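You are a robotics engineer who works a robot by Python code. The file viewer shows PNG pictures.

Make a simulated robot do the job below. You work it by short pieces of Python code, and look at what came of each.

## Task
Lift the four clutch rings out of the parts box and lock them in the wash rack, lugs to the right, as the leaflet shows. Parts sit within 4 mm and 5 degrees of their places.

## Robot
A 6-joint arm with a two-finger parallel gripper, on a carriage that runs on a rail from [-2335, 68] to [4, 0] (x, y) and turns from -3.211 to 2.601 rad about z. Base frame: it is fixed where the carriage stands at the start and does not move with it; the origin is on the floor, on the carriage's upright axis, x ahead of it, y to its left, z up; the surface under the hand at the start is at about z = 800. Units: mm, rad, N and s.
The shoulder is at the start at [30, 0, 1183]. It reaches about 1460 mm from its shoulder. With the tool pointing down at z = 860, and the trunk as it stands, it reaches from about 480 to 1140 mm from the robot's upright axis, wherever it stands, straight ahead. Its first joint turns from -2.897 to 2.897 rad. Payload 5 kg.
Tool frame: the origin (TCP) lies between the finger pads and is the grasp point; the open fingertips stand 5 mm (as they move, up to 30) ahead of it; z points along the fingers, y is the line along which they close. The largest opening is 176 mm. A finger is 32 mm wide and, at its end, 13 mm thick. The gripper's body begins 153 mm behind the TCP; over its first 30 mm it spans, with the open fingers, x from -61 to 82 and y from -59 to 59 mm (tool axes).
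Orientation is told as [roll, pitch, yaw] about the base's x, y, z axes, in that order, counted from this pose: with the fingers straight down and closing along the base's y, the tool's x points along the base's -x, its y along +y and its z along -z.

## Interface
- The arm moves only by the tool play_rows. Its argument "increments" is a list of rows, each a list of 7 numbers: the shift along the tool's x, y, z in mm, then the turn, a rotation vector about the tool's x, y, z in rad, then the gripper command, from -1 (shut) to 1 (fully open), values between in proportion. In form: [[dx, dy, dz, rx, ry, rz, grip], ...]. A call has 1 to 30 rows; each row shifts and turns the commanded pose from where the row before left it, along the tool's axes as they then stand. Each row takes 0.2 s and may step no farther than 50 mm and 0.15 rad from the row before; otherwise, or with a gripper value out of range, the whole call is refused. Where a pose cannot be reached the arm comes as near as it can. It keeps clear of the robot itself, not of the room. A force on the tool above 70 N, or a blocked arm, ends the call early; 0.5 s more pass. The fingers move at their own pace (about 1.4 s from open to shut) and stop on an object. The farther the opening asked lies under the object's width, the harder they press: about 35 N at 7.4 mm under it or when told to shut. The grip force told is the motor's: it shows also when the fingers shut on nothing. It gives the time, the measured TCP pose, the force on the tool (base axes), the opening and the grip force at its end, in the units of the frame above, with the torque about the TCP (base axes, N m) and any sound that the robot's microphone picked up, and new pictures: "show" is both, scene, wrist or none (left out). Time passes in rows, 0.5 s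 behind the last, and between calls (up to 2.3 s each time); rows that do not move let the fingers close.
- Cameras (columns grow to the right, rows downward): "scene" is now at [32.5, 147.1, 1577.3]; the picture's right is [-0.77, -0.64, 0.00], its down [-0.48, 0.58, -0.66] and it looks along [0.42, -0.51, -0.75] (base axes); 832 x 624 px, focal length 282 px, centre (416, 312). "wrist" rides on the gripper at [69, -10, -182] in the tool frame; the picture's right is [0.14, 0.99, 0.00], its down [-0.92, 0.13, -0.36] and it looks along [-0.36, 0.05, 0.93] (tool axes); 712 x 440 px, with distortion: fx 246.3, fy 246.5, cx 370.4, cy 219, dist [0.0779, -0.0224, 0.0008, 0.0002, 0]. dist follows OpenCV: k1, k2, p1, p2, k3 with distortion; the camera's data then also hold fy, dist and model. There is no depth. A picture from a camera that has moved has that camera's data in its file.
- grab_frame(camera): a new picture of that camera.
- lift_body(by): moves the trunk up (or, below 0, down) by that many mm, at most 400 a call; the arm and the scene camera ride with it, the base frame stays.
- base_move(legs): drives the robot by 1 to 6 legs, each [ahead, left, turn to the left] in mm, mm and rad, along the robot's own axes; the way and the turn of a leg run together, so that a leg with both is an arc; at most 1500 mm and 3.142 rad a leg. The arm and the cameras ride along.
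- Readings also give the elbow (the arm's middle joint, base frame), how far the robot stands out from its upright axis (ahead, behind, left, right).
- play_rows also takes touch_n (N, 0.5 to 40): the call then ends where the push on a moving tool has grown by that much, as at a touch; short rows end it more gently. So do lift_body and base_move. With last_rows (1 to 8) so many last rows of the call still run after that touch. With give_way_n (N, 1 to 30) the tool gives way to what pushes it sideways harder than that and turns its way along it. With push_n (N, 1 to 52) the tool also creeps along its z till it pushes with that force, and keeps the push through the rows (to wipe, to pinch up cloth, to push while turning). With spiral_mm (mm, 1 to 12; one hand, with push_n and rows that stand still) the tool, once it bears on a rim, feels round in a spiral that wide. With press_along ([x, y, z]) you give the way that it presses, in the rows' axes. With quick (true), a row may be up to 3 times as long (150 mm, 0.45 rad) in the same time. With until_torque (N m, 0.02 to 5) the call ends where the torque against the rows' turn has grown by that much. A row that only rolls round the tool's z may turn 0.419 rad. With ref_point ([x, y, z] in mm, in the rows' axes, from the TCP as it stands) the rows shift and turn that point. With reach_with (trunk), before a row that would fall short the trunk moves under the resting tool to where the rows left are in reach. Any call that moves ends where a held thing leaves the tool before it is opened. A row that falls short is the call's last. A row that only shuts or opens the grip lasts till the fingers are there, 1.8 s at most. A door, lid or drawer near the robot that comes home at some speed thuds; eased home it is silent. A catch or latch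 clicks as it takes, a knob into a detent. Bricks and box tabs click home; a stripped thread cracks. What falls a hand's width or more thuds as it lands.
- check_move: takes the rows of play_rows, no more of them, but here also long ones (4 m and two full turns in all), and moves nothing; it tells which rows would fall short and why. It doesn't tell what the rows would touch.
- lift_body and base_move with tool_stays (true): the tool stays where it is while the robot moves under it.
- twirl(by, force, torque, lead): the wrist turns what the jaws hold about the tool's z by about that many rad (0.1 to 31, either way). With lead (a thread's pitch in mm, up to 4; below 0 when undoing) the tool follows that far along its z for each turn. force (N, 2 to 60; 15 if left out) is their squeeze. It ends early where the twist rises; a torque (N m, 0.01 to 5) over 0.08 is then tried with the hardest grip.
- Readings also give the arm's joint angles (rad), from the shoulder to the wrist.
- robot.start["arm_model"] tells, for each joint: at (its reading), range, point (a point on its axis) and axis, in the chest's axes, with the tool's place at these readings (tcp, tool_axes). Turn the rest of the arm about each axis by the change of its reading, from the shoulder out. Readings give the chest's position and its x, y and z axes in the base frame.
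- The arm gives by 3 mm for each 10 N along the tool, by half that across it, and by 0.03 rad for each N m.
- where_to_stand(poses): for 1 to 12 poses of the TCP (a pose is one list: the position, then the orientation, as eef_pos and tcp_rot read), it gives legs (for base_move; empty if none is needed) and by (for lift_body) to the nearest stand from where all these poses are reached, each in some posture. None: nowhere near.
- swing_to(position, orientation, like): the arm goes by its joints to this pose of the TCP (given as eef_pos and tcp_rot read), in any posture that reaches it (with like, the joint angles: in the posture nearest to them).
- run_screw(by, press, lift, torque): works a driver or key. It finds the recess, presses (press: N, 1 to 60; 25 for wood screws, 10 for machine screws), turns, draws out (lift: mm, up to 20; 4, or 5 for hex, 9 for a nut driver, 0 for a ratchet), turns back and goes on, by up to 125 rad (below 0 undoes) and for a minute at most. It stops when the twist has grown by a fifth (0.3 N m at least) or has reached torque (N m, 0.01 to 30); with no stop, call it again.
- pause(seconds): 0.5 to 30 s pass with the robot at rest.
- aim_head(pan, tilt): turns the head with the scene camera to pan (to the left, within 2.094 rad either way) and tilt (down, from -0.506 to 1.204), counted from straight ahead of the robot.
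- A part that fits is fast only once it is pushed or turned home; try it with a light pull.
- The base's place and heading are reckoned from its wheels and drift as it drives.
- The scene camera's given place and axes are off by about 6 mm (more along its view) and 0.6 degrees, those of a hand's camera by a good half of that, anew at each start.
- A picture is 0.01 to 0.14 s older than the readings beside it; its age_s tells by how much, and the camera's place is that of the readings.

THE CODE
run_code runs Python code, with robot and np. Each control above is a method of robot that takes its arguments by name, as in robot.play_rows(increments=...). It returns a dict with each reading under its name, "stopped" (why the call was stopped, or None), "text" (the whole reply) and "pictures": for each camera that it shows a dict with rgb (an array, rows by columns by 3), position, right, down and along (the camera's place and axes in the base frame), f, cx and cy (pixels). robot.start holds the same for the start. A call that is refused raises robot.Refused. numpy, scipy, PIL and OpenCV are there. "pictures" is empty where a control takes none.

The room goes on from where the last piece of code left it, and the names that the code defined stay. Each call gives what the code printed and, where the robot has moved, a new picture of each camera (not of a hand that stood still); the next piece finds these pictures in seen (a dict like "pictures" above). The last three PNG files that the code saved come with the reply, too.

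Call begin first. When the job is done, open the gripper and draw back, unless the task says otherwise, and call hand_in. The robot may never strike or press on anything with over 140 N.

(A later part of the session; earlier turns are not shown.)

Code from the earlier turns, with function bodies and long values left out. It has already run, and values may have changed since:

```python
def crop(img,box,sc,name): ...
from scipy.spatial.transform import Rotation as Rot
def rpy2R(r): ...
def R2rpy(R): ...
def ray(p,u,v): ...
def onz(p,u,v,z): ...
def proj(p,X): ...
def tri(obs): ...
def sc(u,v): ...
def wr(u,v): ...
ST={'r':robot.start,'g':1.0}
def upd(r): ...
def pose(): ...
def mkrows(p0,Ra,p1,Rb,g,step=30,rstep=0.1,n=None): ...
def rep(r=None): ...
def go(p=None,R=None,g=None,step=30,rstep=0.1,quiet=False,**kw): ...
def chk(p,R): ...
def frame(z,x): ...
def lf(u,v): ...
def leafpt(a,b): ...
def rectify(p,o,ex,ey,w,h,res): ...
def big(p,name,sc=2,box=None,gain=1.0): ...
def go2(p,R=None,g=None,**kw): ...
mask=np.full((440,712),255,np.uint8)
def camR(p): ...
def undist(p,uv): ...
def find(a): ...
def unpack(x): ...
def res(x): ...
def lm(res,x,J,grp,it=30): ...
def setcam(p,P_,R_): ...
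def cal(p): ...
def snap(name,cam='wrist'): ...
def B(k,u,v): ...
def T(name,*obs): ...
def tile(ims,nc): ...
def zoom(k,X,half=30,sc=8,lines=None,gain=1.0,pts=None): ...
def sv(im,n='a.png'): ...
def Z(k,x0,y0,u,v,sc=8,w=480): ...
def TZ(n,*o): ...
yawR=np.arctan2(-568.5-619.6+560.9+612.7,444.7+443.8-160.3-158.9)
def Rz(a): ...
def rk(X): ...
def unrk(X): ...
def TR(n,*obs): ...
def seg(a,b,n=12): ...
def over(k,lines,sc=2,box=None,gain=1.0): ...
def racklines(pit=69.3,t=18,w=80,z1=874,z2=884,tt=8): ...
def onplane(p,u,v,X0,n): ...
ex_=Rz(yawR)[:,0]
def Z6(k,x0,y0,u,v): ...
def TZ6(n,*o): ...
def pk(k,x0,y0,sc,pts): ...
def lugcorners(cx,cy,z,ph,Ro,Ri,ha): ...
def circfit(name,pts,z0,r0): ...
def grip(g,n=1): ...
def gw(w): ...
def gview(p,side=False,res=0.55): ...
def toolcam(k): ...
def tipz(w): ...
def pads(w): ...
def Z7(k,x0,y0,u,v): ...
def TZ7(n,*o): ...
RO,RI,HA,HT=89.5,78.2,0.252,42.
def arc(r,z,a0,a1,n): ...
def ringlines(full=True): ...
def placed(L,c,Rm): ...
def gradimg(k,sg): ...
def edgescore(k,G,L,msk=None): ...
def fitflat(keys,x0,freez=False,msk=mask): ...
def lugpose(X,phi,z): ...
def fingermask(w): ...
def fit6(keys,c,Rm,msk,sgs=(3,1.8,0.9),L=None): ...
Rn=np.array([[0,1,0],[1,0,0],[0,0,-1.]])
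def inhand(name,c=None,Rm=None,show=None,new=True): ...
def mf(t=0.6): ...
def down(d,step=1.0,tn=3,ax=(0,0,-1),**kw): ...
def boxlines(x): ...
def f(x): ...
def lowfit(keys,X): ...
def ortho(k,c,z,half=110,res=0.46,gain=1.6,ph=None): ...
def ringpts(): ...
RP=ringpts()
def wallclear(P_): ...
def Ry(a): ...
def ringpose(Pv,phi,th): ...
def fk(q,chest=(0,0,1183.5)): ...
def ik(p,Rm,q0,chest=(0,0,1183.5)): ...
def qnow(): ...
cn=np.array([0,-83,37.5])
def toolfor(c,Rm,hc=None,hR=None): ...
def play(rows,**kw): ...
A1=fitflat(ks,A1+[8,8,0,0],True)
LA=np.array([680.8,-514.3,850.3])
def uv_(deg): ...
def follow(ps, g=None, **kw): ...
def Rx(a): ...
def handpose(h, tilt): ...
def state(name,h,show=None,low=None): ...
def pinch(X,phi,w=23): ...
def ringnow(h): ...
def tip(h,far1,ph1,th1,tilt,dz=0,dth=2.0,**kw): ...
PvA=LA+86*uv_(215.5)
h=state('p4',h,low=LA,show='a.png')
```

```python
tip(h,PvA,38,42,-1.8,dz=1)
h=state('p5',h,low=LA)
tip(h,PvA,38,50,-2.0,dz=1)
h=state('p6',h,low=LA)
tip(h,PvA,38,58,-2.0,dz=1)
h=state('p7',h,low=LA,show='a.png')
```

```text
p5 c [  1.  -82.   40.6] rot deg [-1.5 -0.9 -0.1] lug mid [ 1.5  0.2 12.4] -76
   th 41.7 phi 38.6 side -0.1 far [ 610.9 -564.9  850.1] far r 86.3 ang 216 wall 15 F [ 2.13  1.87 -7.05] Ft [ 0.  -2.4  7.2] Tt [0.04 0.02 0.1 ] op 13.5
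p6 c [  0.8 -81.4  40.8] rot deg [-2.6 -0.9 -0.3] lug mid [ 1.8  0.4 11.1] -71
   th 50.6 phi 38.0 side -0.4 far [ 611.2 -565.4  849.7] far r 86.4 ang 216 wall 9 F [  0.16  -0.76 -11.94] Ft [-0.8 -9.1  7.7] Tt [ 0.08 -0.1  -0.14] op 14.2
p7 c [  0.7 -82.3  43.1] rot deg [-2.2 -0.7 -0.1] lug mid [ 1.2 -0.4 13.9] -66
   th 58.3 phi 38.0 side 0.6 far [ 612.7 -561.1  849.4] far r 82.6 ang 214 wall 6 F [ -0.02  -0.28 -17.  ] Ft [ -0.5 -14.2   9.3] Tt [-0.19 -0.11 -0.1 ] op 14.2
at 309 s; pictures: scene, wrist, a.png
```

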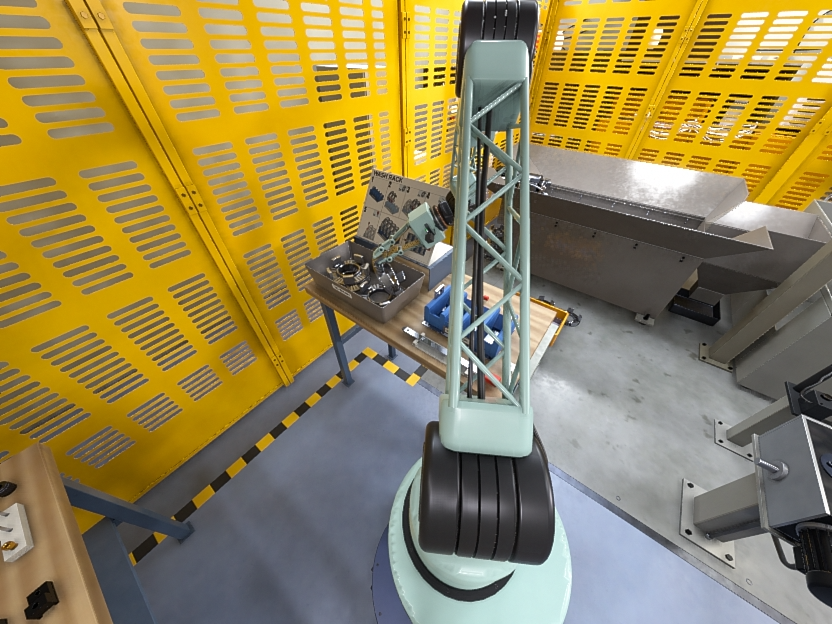

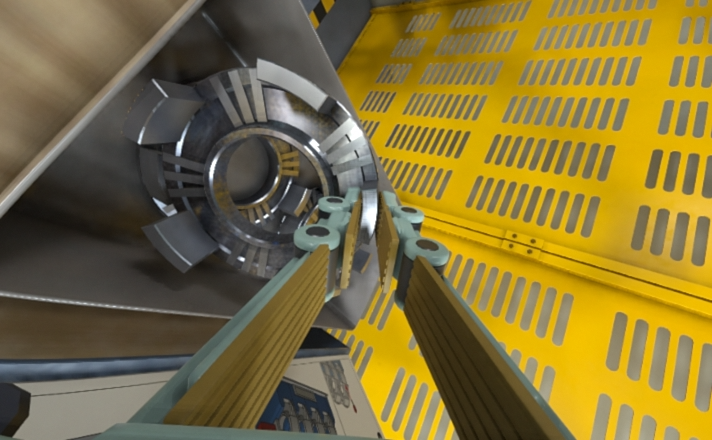

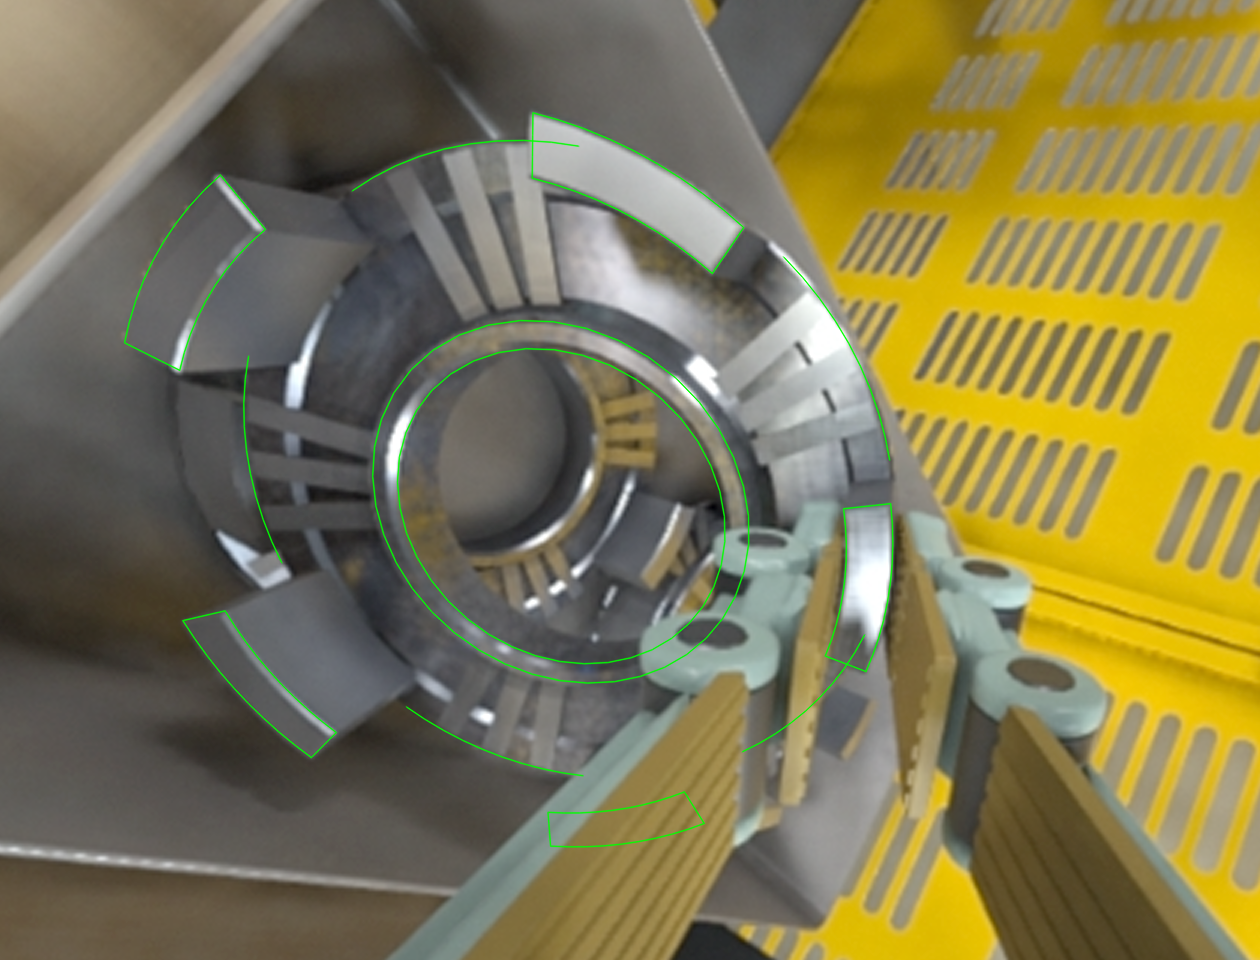

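```python
tip(h,[618,-557,862],38,70,-2.5,dz=1)
h=state('p8',h,low=LA)
tip(h,[628,-549,895],38,86,-2.0)
h=state('p9',h,low=LA,show='a.png')
```

```text
p8 c [  1.1 -81.4  42.5] rot deg [-2.5 -0.2 -0.1] lug mid [ 1.3  0.4 12.9] -65
   th 69.8 phi 38.5 side 0.2 far [ 616.5 -558.7  864.5] far r 78.1 ang 215 wall 5 F [ -0.07   0.31 -19.75] Ft [  0.2 -18.2   7.8] Tt [-0.03 -0.07 -0.09] op 14.2
p9 c [  1.2 -81.2  41.4] rot deg [-2.   0.  -0.5] lug mid [ 1.9  0.8 12.5] -64
   th 85.9 phi 38.0 side -0.5 far [ 628.1 -550.   896.9] far r 63.6 ang 214 wall 17 F [  0.27  -0.1  -19.74] Ft [ -0.2 -19.6   2.3] Tt [ 0.47  0.02 -0.04] op 13.7
at 314 s; pictures: scene, wrist, a.png
```

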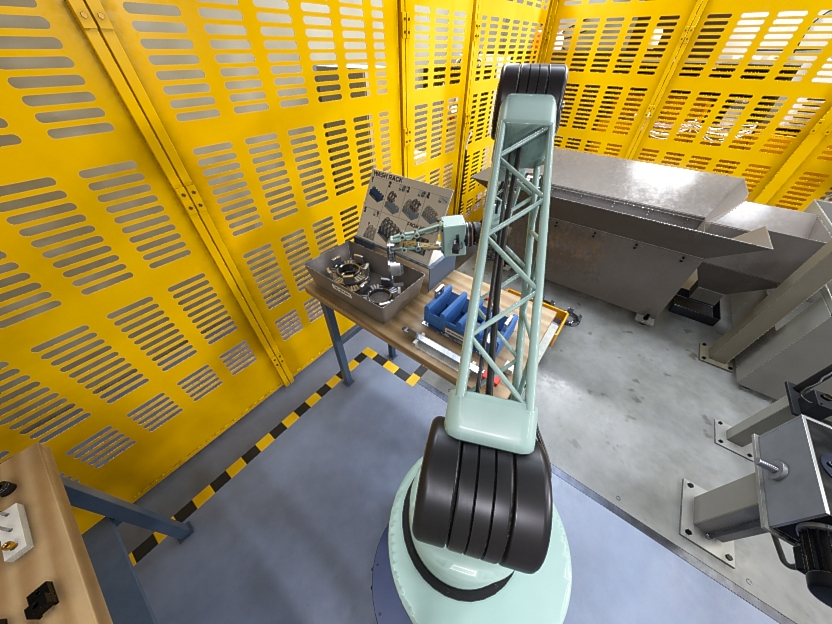

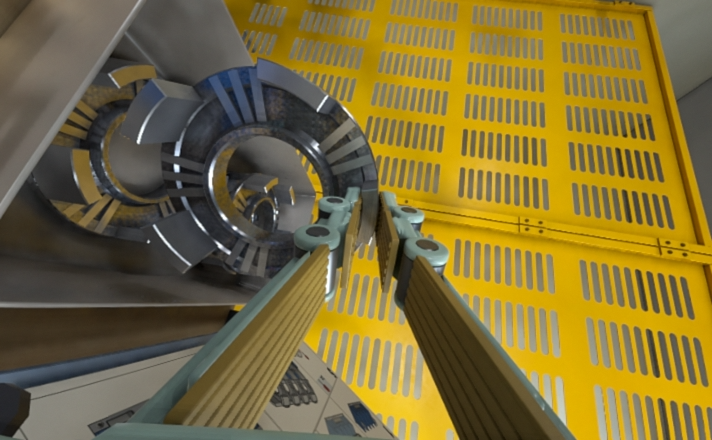

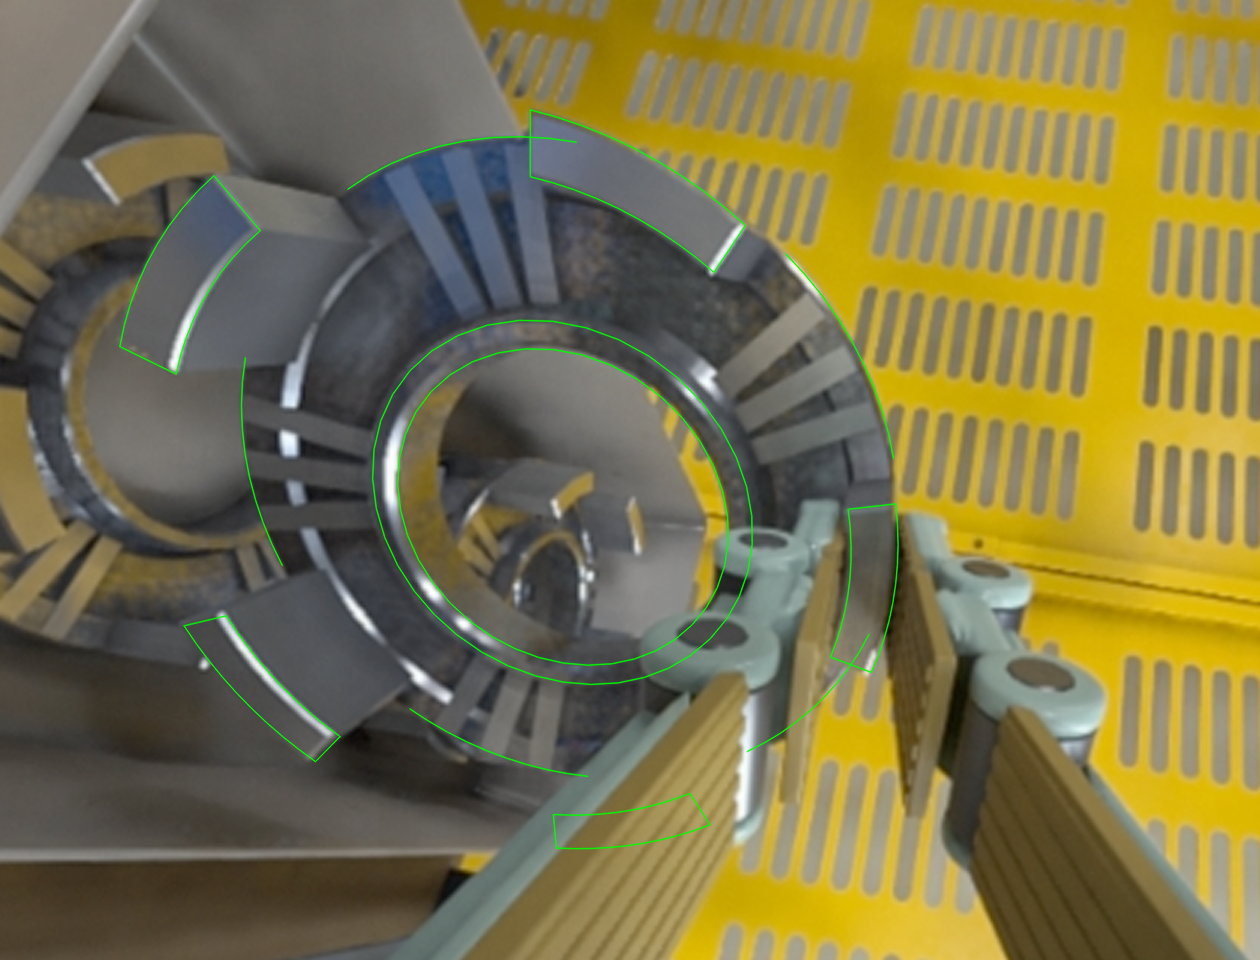

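```python
yR=np.degrees(yawR)
tip(h,[630,-545,955],38,90,-1.8)
h=state('p10',h)
def slotfar(xc,z): return rk([xc+21,0,z])
tip(h,slotfar(103.7,950),yR,90,-1.8)
h=state('p11',h,show='a.png')
print(unrk(ringnow(h)[0]),ringnow(h)[1:]);rep()
```

```text
p10 c [  1.2 -81.6  41.3] rot deg [-1.9 -0.5 -1.2] lug mid [ 3.2  0.5 12.6] -66
   th 89.0 phi 37.5 side -1.0 far [ 631.2 -545.1  952.7]  wall 58 F [ -0.13  -0.24 -19.63] Ft [ -0.2 -19.6   0.3] Tt [ 0.59 -0.   -0.03] op 13.7
p11 c [  0.7 -82.2  40.7] rot deg [-0.7 -0.7 -0.2] lug mid [ 1.4  0.4 13.7] -66
   th 88.4 phi -1.3 side 1.3 far [ 425.1 -592.   951.7]  wall 42 F [ -0.05   0.13 -19.31] Ft [ -0.4 -19.3   0.5] Tt [ 0.56 -0.07 -0.11] op 13.7
[123.212   1.611 951.727] (np.float64(-1.3433698473318854), np.float64(89.05694460543918))
t 327.7 pos [388.2, -596.4, 1124.5] rot [1.542, 0.026, -1.582] F [-0.2, 0.4, -20.5] T [-0.11, 0.56, -0.05] op 13.7 gf 34.0 q [1.529, 0.812, 0.0, 2.231, 1.618, 1.536, -1.447] stop None
   > mean force: [-0.05, 0.13, -19.31]
at 328 s; pictures: scene, wrist, a.png
```

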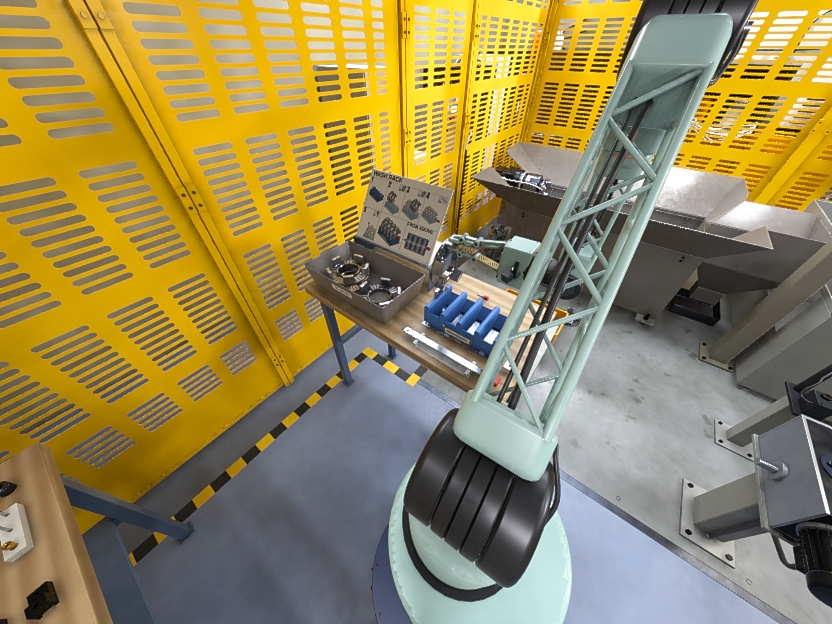

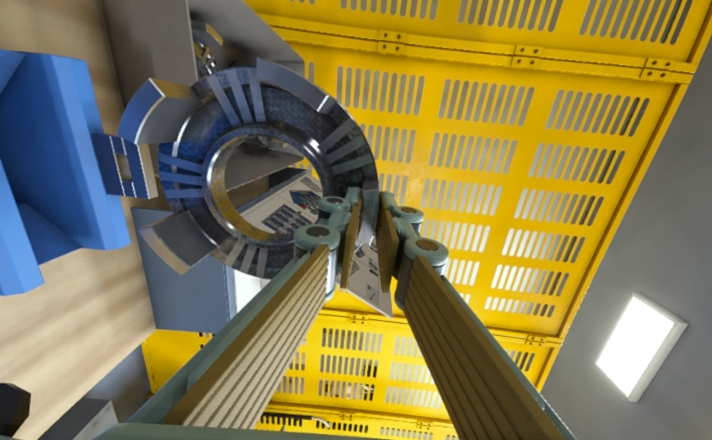

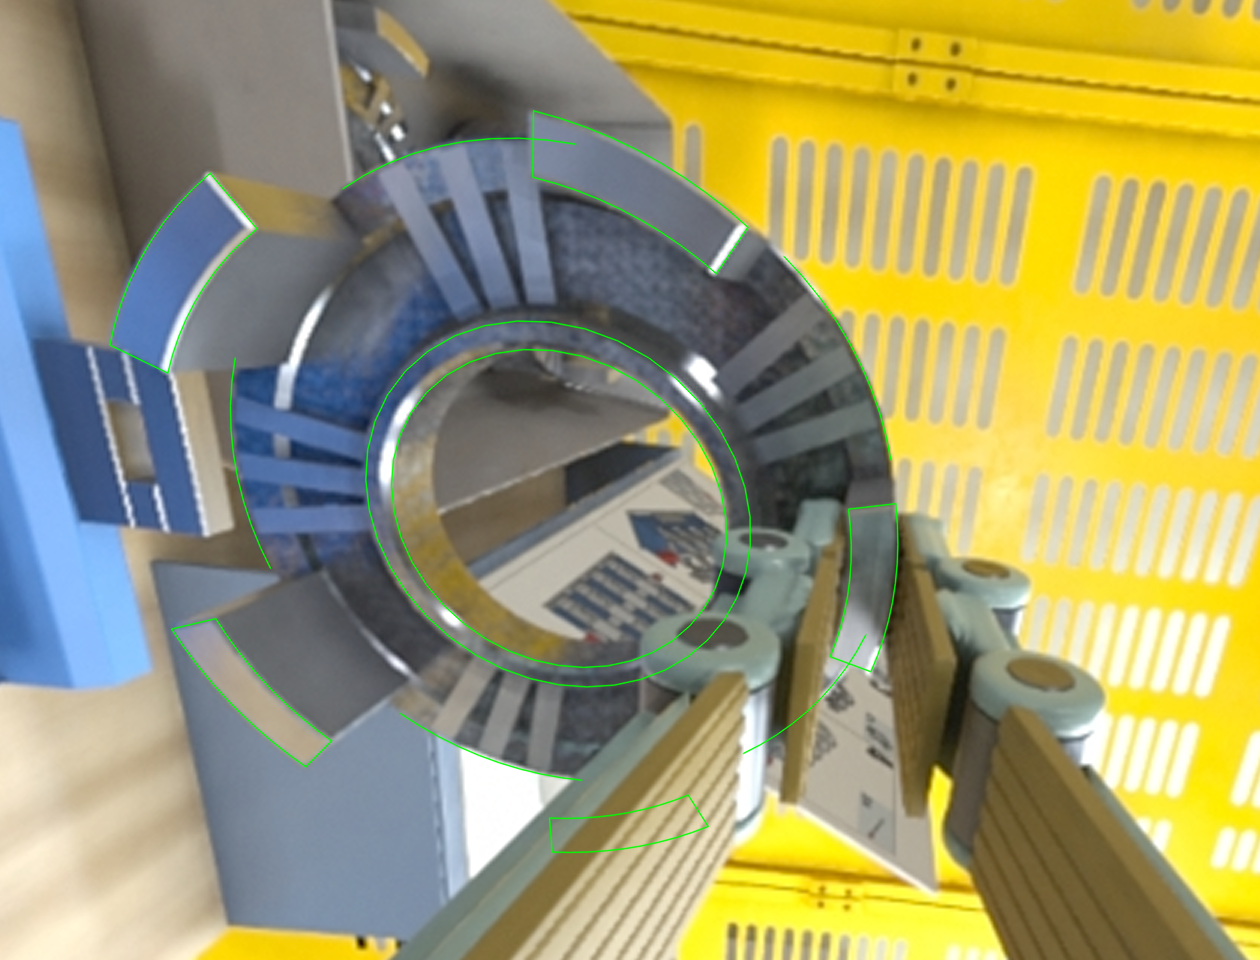

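```python
def rstate(name,h,show=None):
    h=state(name,h,show=show);t,Rr=pose();c=t+Rr@h[0];Rm=Rr@h[1]
    Rr_=Rz(-yawR)@Rm
    print('   rack: centre',unrk(c).round(1),'bottom',unrk(c-Rm[:,0]*RO).round(1),'rot',np.degrees(Rot.from_matrix(Rr_@Ry(-np.pi/2).T).as_rotvec()).round(1),'tool pitch',round(np.degrees(np.arcsin(Rr[2,2])),1))
    return h
def place(h,xc,z,th=89.5,**kw):
    p,Rt=toolfor(*ringpose(slotfar(xc,z),yawR,np.radians(th)),*h)
    return go(p,Rt,quiet=True,**kw)
place(h,103.7,900,step=6,touch_n=5)
h=rstate('q1',h)
place(h,103.7,895,step=6,touch_n=5)
h=rstate('q2',h,show='a.png')
```

```text
q1 c [  0.6 -82.   40.4] rot deg [-1.2 -0.7 -0.2] lug mid [ 1.2  0.5 12.6] -64
   th 89.6 phi -1.6 side 0.1 far [ 426.  -594.2  898.4]  wall -162 F [ -0.29   0.1  -20.02] Ft [ -0.  -20.    0.2] Tt [ 0.59  0.01 -0.06] op 13.7
   rack: centre [124.7  -0.8 987.9] bottom [124.2  -0.6 898.4] rot [ 0.1  0.3 -0.1] tool pitch -1.5
q2 c [  0.6 -82.   40.3] rot deg [-1.2 -0.7 -0.2] lug mid [ 1.2  0.5 12.6] -64
   th 89.7 phi -1.6 side 0.1 far [ 427.5 -592.3  896. ]  wall -161 F [ -0.17  -0.07 -19.5 ] Ft [ -0.2 -19.5   0.4] Tt [ 0.56 -0.03 -0.05] op 13.7
   rack: centre [126.1   1.1 985.5] bottom [125.6   1.3 896. ] rot [ 0.1  0.3 -0.1] tool pitch -1.5
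at 332 s; pictures: scene, wrist, a.png
```

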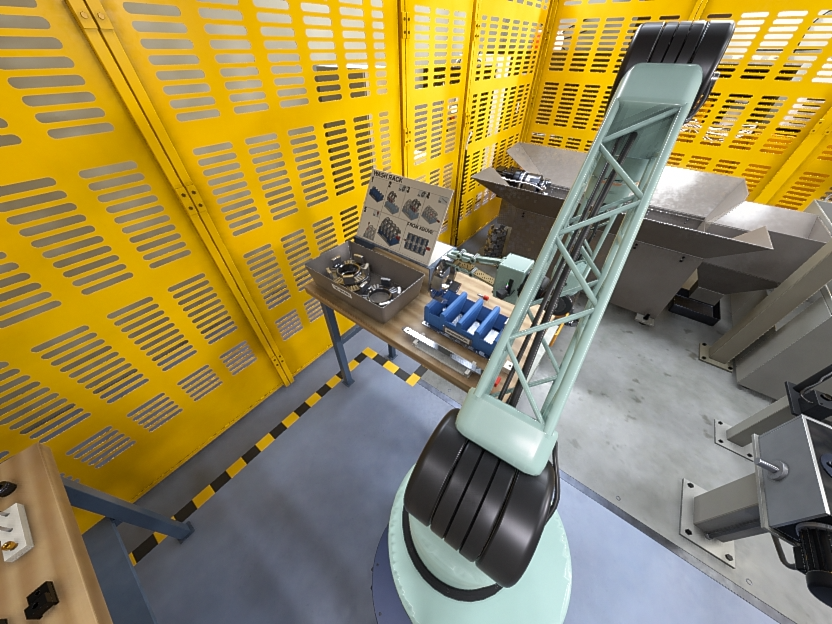

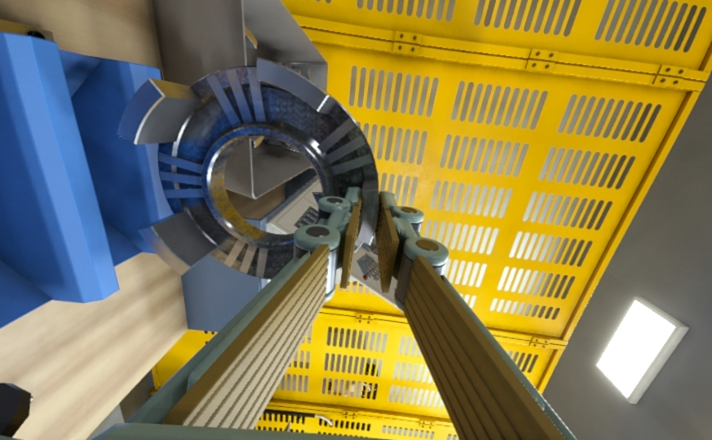

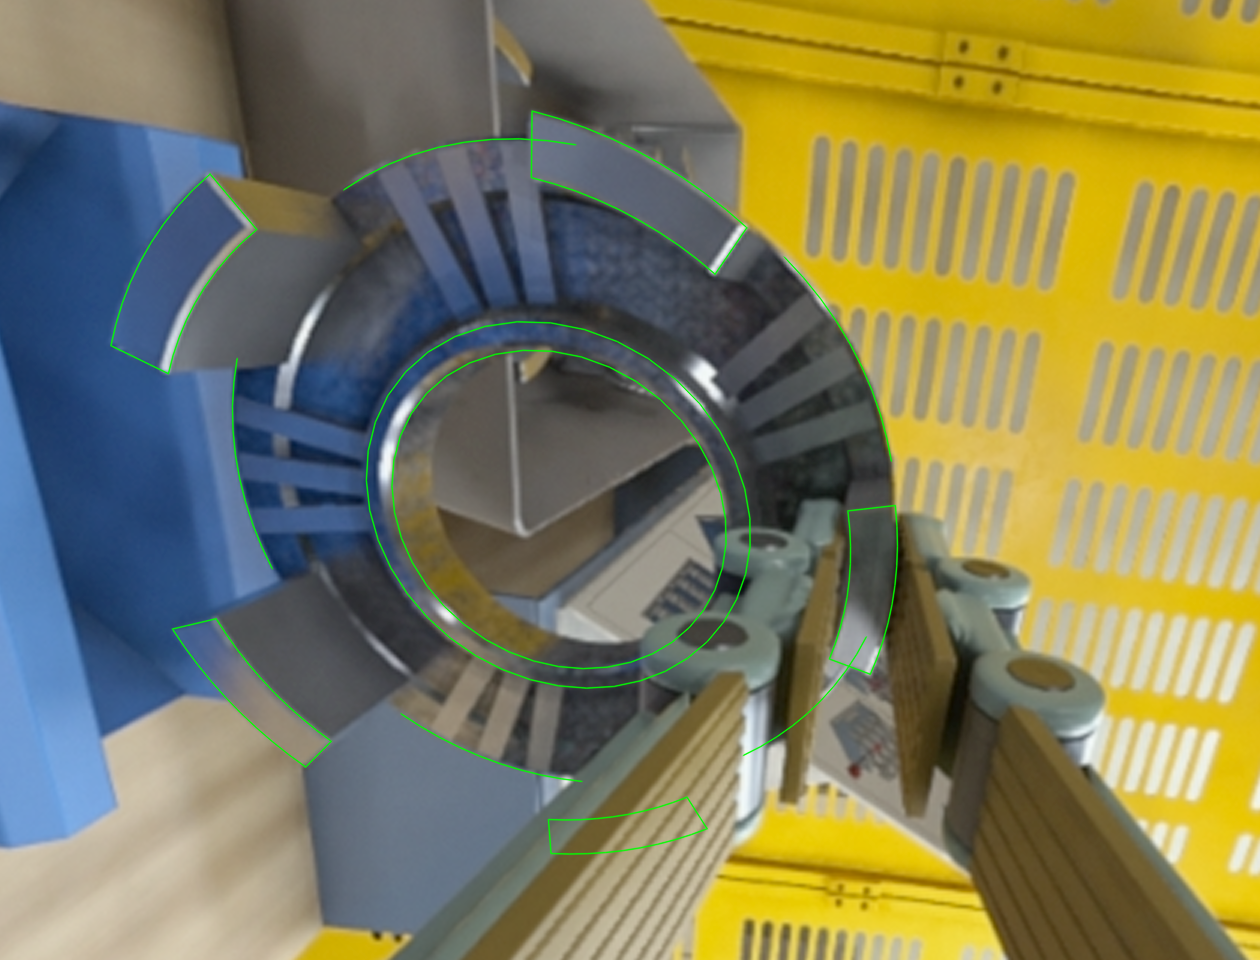

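```python
place(h,103.7,860,step=3,touch_n=5)
h=rstate('q3',h)
if not ST['r']['stopped']:
    place(h,103.7,828,step=3,touch_n=5);print(ST['r']['stopped'])
    h=rstate('q4',h,show='a.png')
```

```text
q3 c [  1.  -82.   40.1] rot deg [-1.  -0.3  0.1] lug mid [ 1.   0.5 12.6] -58
   th 89.3 phi -1.2 side 0.5 far [ 425.7 -593.5  859.4]  wall -173 F [ -0.12   0.01 -19.54] Ft [ -0.1 -19.5   0.4] Tt [ 0.6  -0.02 -0.04] op 13.7
   rack: centre [124.7  -0.6 948.9] bottom [123.8   0.1 859.4] rot [0.5 0.6 0.3] tool pitch -1.6
None
q4 c [  2.  -81.4  41.6] rot deg [-1.8  0.9 -0.1] lug mid [ 1.7  0.7 13.1] -47
   th 89.7 phi 0.0 side -0.3 far [ 428.1 -592.6  827.5]  wall -180 F [  0.13   0.15 -19.53] Ft [  0.2 -19.5   0.7] Tt [ 0.54 -0.01 -0.04] op 13.7
   rack: centre [126.    1.5 917. ] bottom [126.2   1.  827.5] rot [-0.3 -0.1  1.5] tool pitch -1.6
at 339 s; pictures: scene, wrist, a.png
```

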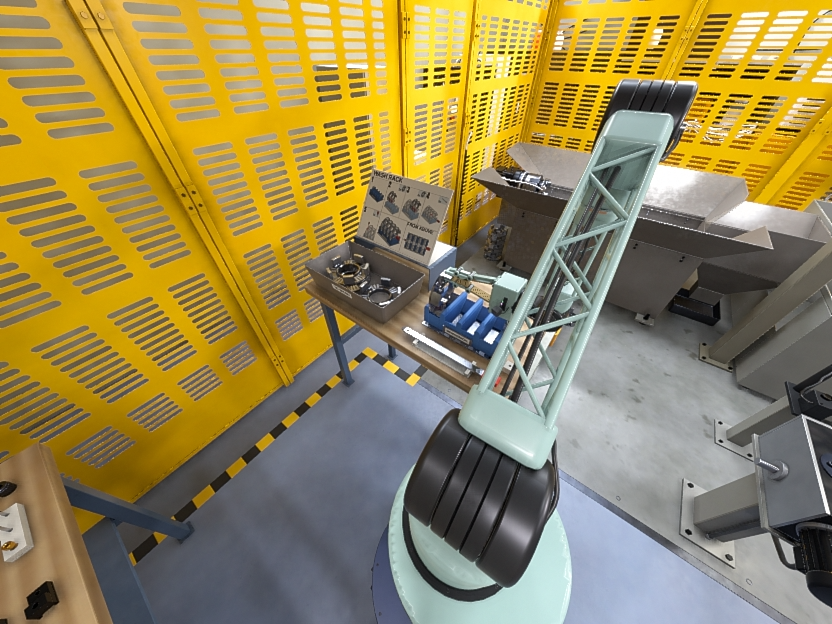

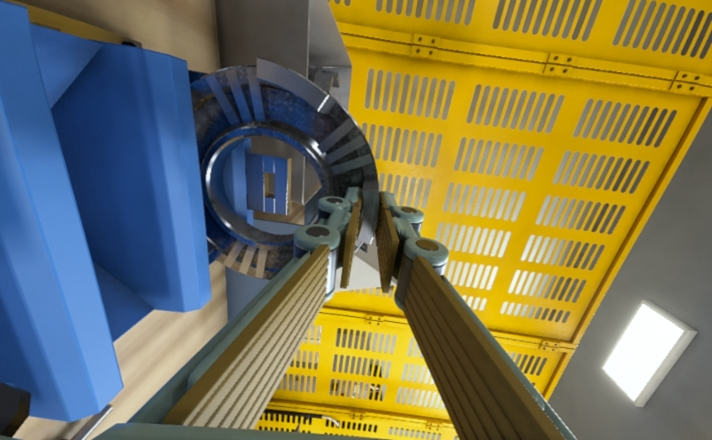

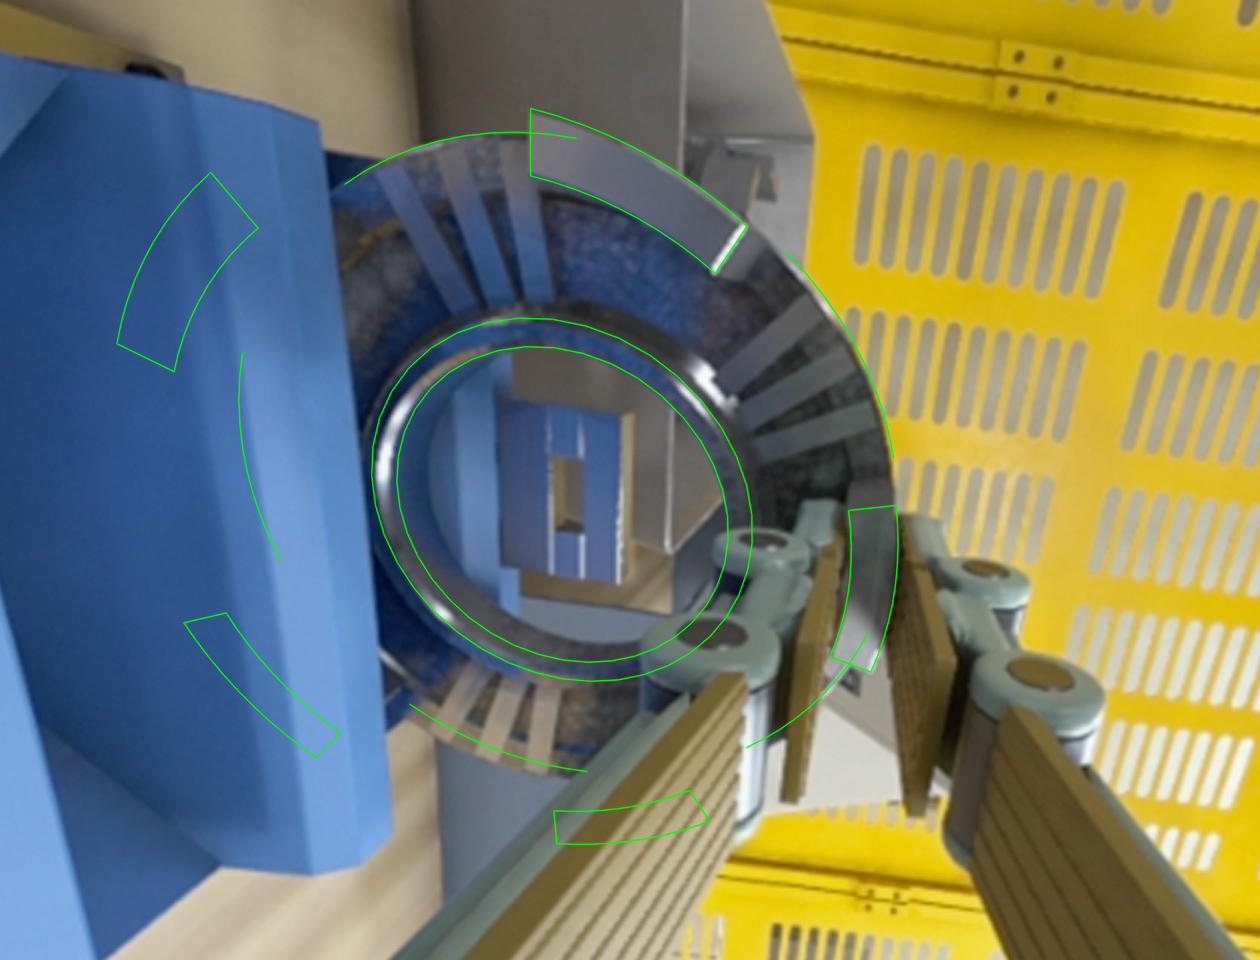

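```python
down(14,0.7,12);Fm=mf()
for i in range(4):
    if Fm[2]>-3: break
    down(min(3,-Fm[2]*0.15+0.3),0.5,None);Fm=mf()
print(unrk(pose()[0]))
```

```text
pos [389.6, -593.2, 991.2] rot [1.549, -0.004, -1.586] F [0.3, 0.4, -15.1] T [-0.03, 0.43, 0.1] op 13.7 gf 35.0 stopped in row 18: the force o
mean F [0.1, 1.14, -15.13] T [0.02, 0.39, 0.09] pos [389.6, -593.2, 991.2] rot [1.549, -0.004, -1.586] op 13.7 gf 34.9
pos [387.8, -594.2, 991.9] rot [1.561, -0.006, -1.586] F [-1.1, -2.4, -2.8] T [-0.02, 0.08, -0.07] op 13.7 gf 35.0 
mean F [-1.25, -2.44, -2.09] T [0.04, 0.07, 0.01] pos [387.9, -594.2, 991.9] rot [1.561, -0.006, -1.586] op 13.7 gf 34.9
[ 86.043  -1.585 991.9  ]
at 345 s; pictures: scene, wrist
```

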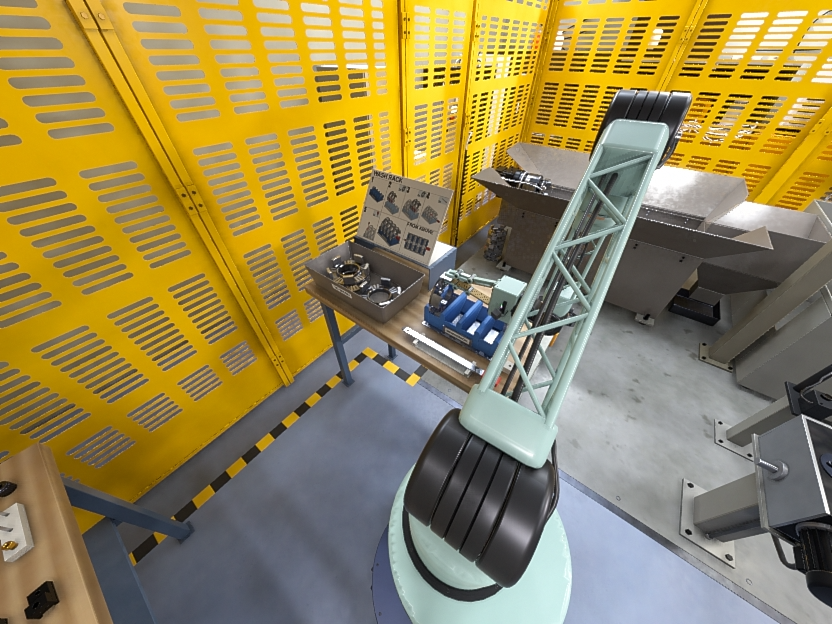

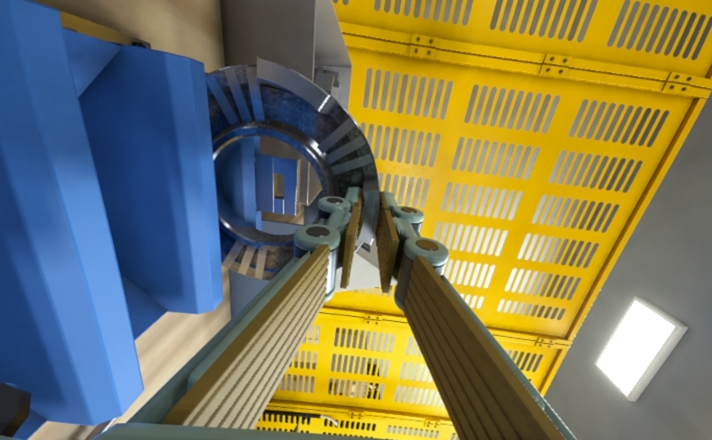

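```python
grip(gw(27),1);mf()
```

```text
mean F [-0.47, -0.11, -0.26] T [0.01, 0.0, 0.0] pos [386.6, -593.0, 990.4] rot [1.547, -0.007, -1.586] op 27.1 gf 0.1
at 348 s; pictures: scene, wrist
```

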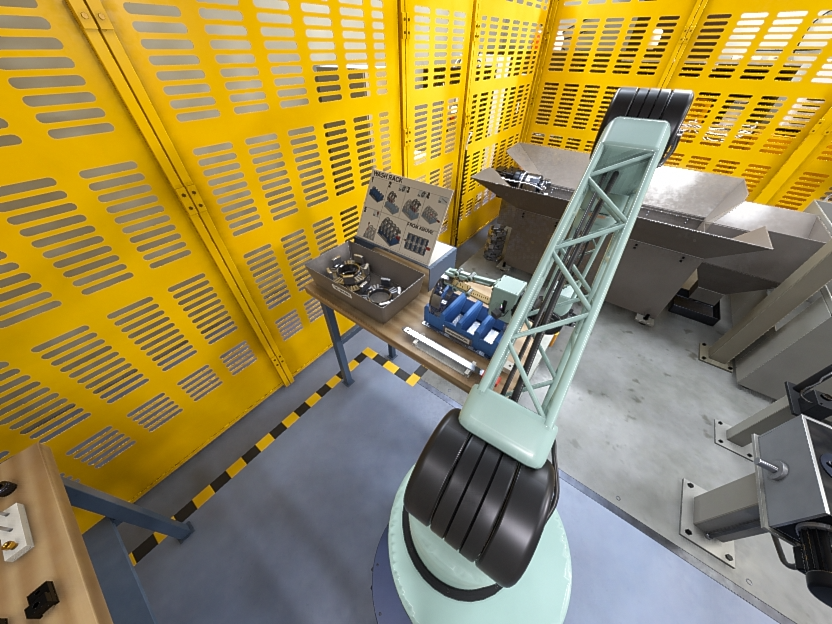

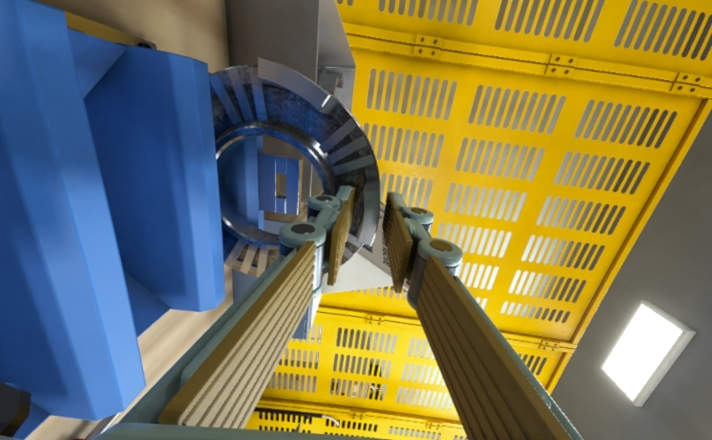

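```python
Rdn=rpy2R([0,0,-np.pi/2+yawR])
def retreat():
    p0,Ra=pose()
    go(p0-ex_*45+[0,0,2.5],step=4,touch_n=4,quiet=True)
    if ST['r']['stopped']: raise RuntimeError('touch in retreat')
    go(pose()[0]+[-15,0,90],step=20,quiet=True)
retreat()
go2(rk([95,-45,1065]),Rdn,g=gw(100));snap('r1a')
Rup=Rz(yawR)@Ry(-np.pi/2)
def uplines():
    L=[]
    for i in (0,1,4):
        a=i*2*np.pi/5
        o=arc(RO,HT,a-HA,a+HA,10);b_=arc(RO,8.4,a-HA,a+HA,10)
        L+=[o,seg(o[0],b_[0],8),seg(o[-1],b_[-1],8)]
    L.append(arc(RO,0,-1.4,1.4,50))
    for s_ in(-1,1): L.append(arc(RO,8.4,s_*HA,s_*(2*np.pi/5-HA),12))
    return L
sv(over('r1a',placed(uplines(),rk([124.7,0,909.5]),Rup)+racklines(69.2,21.2,80,879,889,13),4,(200,20,520,260),1.2))
```

```text
pos [395.3, -637.6, 1064.0] rot [-0.002, -0.003, -1.597] F [0.6, -0.3, -0.4] op 100.1 q [1.049, 0.555, 0.0, 1.838, -0.005, 0.747, 0.552] None
at 357 s; pictures: scene, wrist, a.png
```

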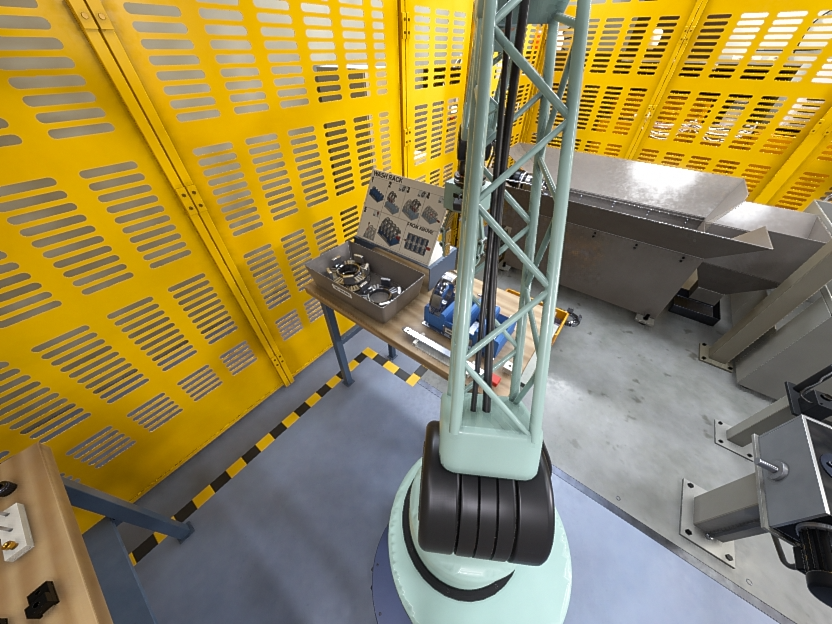

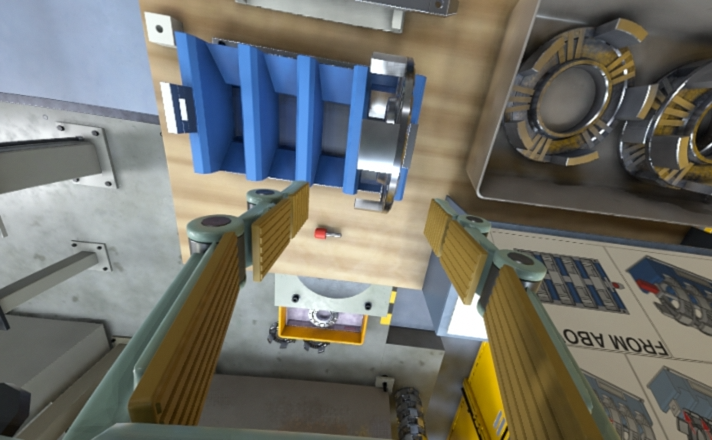

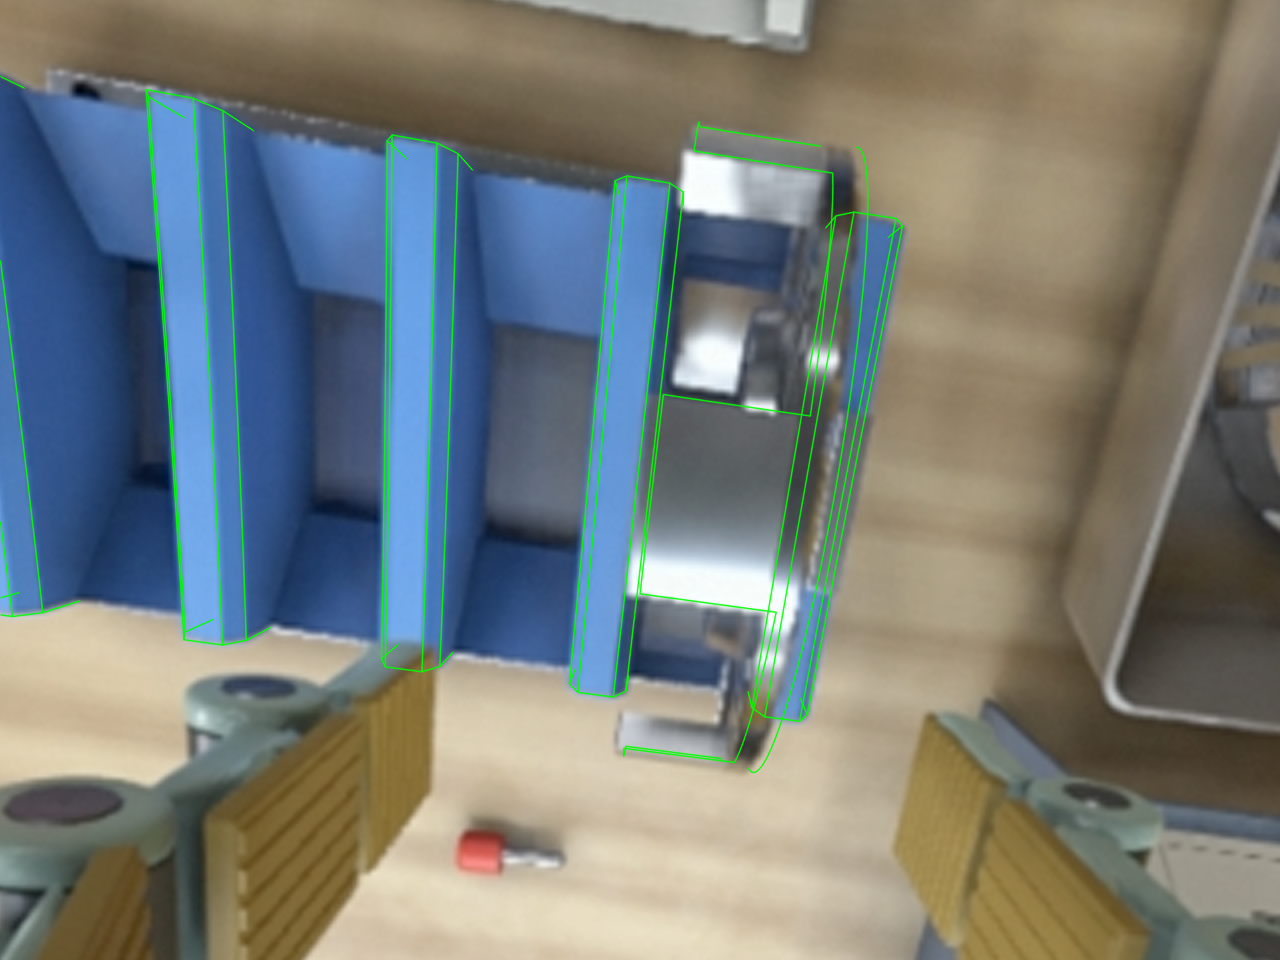

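```python
go2(rk([135,-45,1065]),Rdn,g=1);snap('r1b')
go2(rk([40,-45,1065]),Rdn);snap('r1c')
go2(rk([100,-100,1065]),Rdn);snap('r1d')
def upfit(keys,xb):
    c,Rm,f=fit6(keys,rk([xb,0,909.5]),Rup,mask,sgs=(1.6,0.9),L=uplines())
    print('centre(base face)',unrk(c).round(1),'rot',np.degrees(Rot.from_matrix(Rz(-yawR)@Rm@Ry(-np.pi/2).T).as_rotvec()).round(1),round(f));return c,Rm
c,Rm=upfit(['r1b','r1c','r1d'],122.5)
sv(tile([zoom(k,rk([104,0,950]),90,4,placed(uplines(),c,Rm)+racklines(69.2,21.2,80,879,889,13),1.2) for k in ['r1b','r1c','r1d']],2))
```

```text
pos [435.0, -640.1, 1062.9] rot [0.001, 0.002, -1.599] F [-1.4, -0.1, 0.3] op 176.1 q [1.005, 0.581, 0.0, 1.782, 0.002, 0.777, 0.593] None
pos [340.3, -635.9, 1063.3] rot [-0.01, -0.008, -1.597] F [-0.1, -0.3, 0.1] op 176.1 q [1.11, 0.527, 0.0, 1.897, -0.017, 0.717, 0.501] None
pos [399.6, -693.7, 1064.8] rot [0.002, 0.006, -1.597] F [0.1, -0.7, -0.6] op 176.1 q [1.082, 0.618, 0.0, 1.705, 0.005, 0.822, 0.513] None
centre(base face) [123.1   0.4 909.1] rot [ 0.5 -2.   0.5] -140
at 362 s; pictures: scene, wrist, a.png
```

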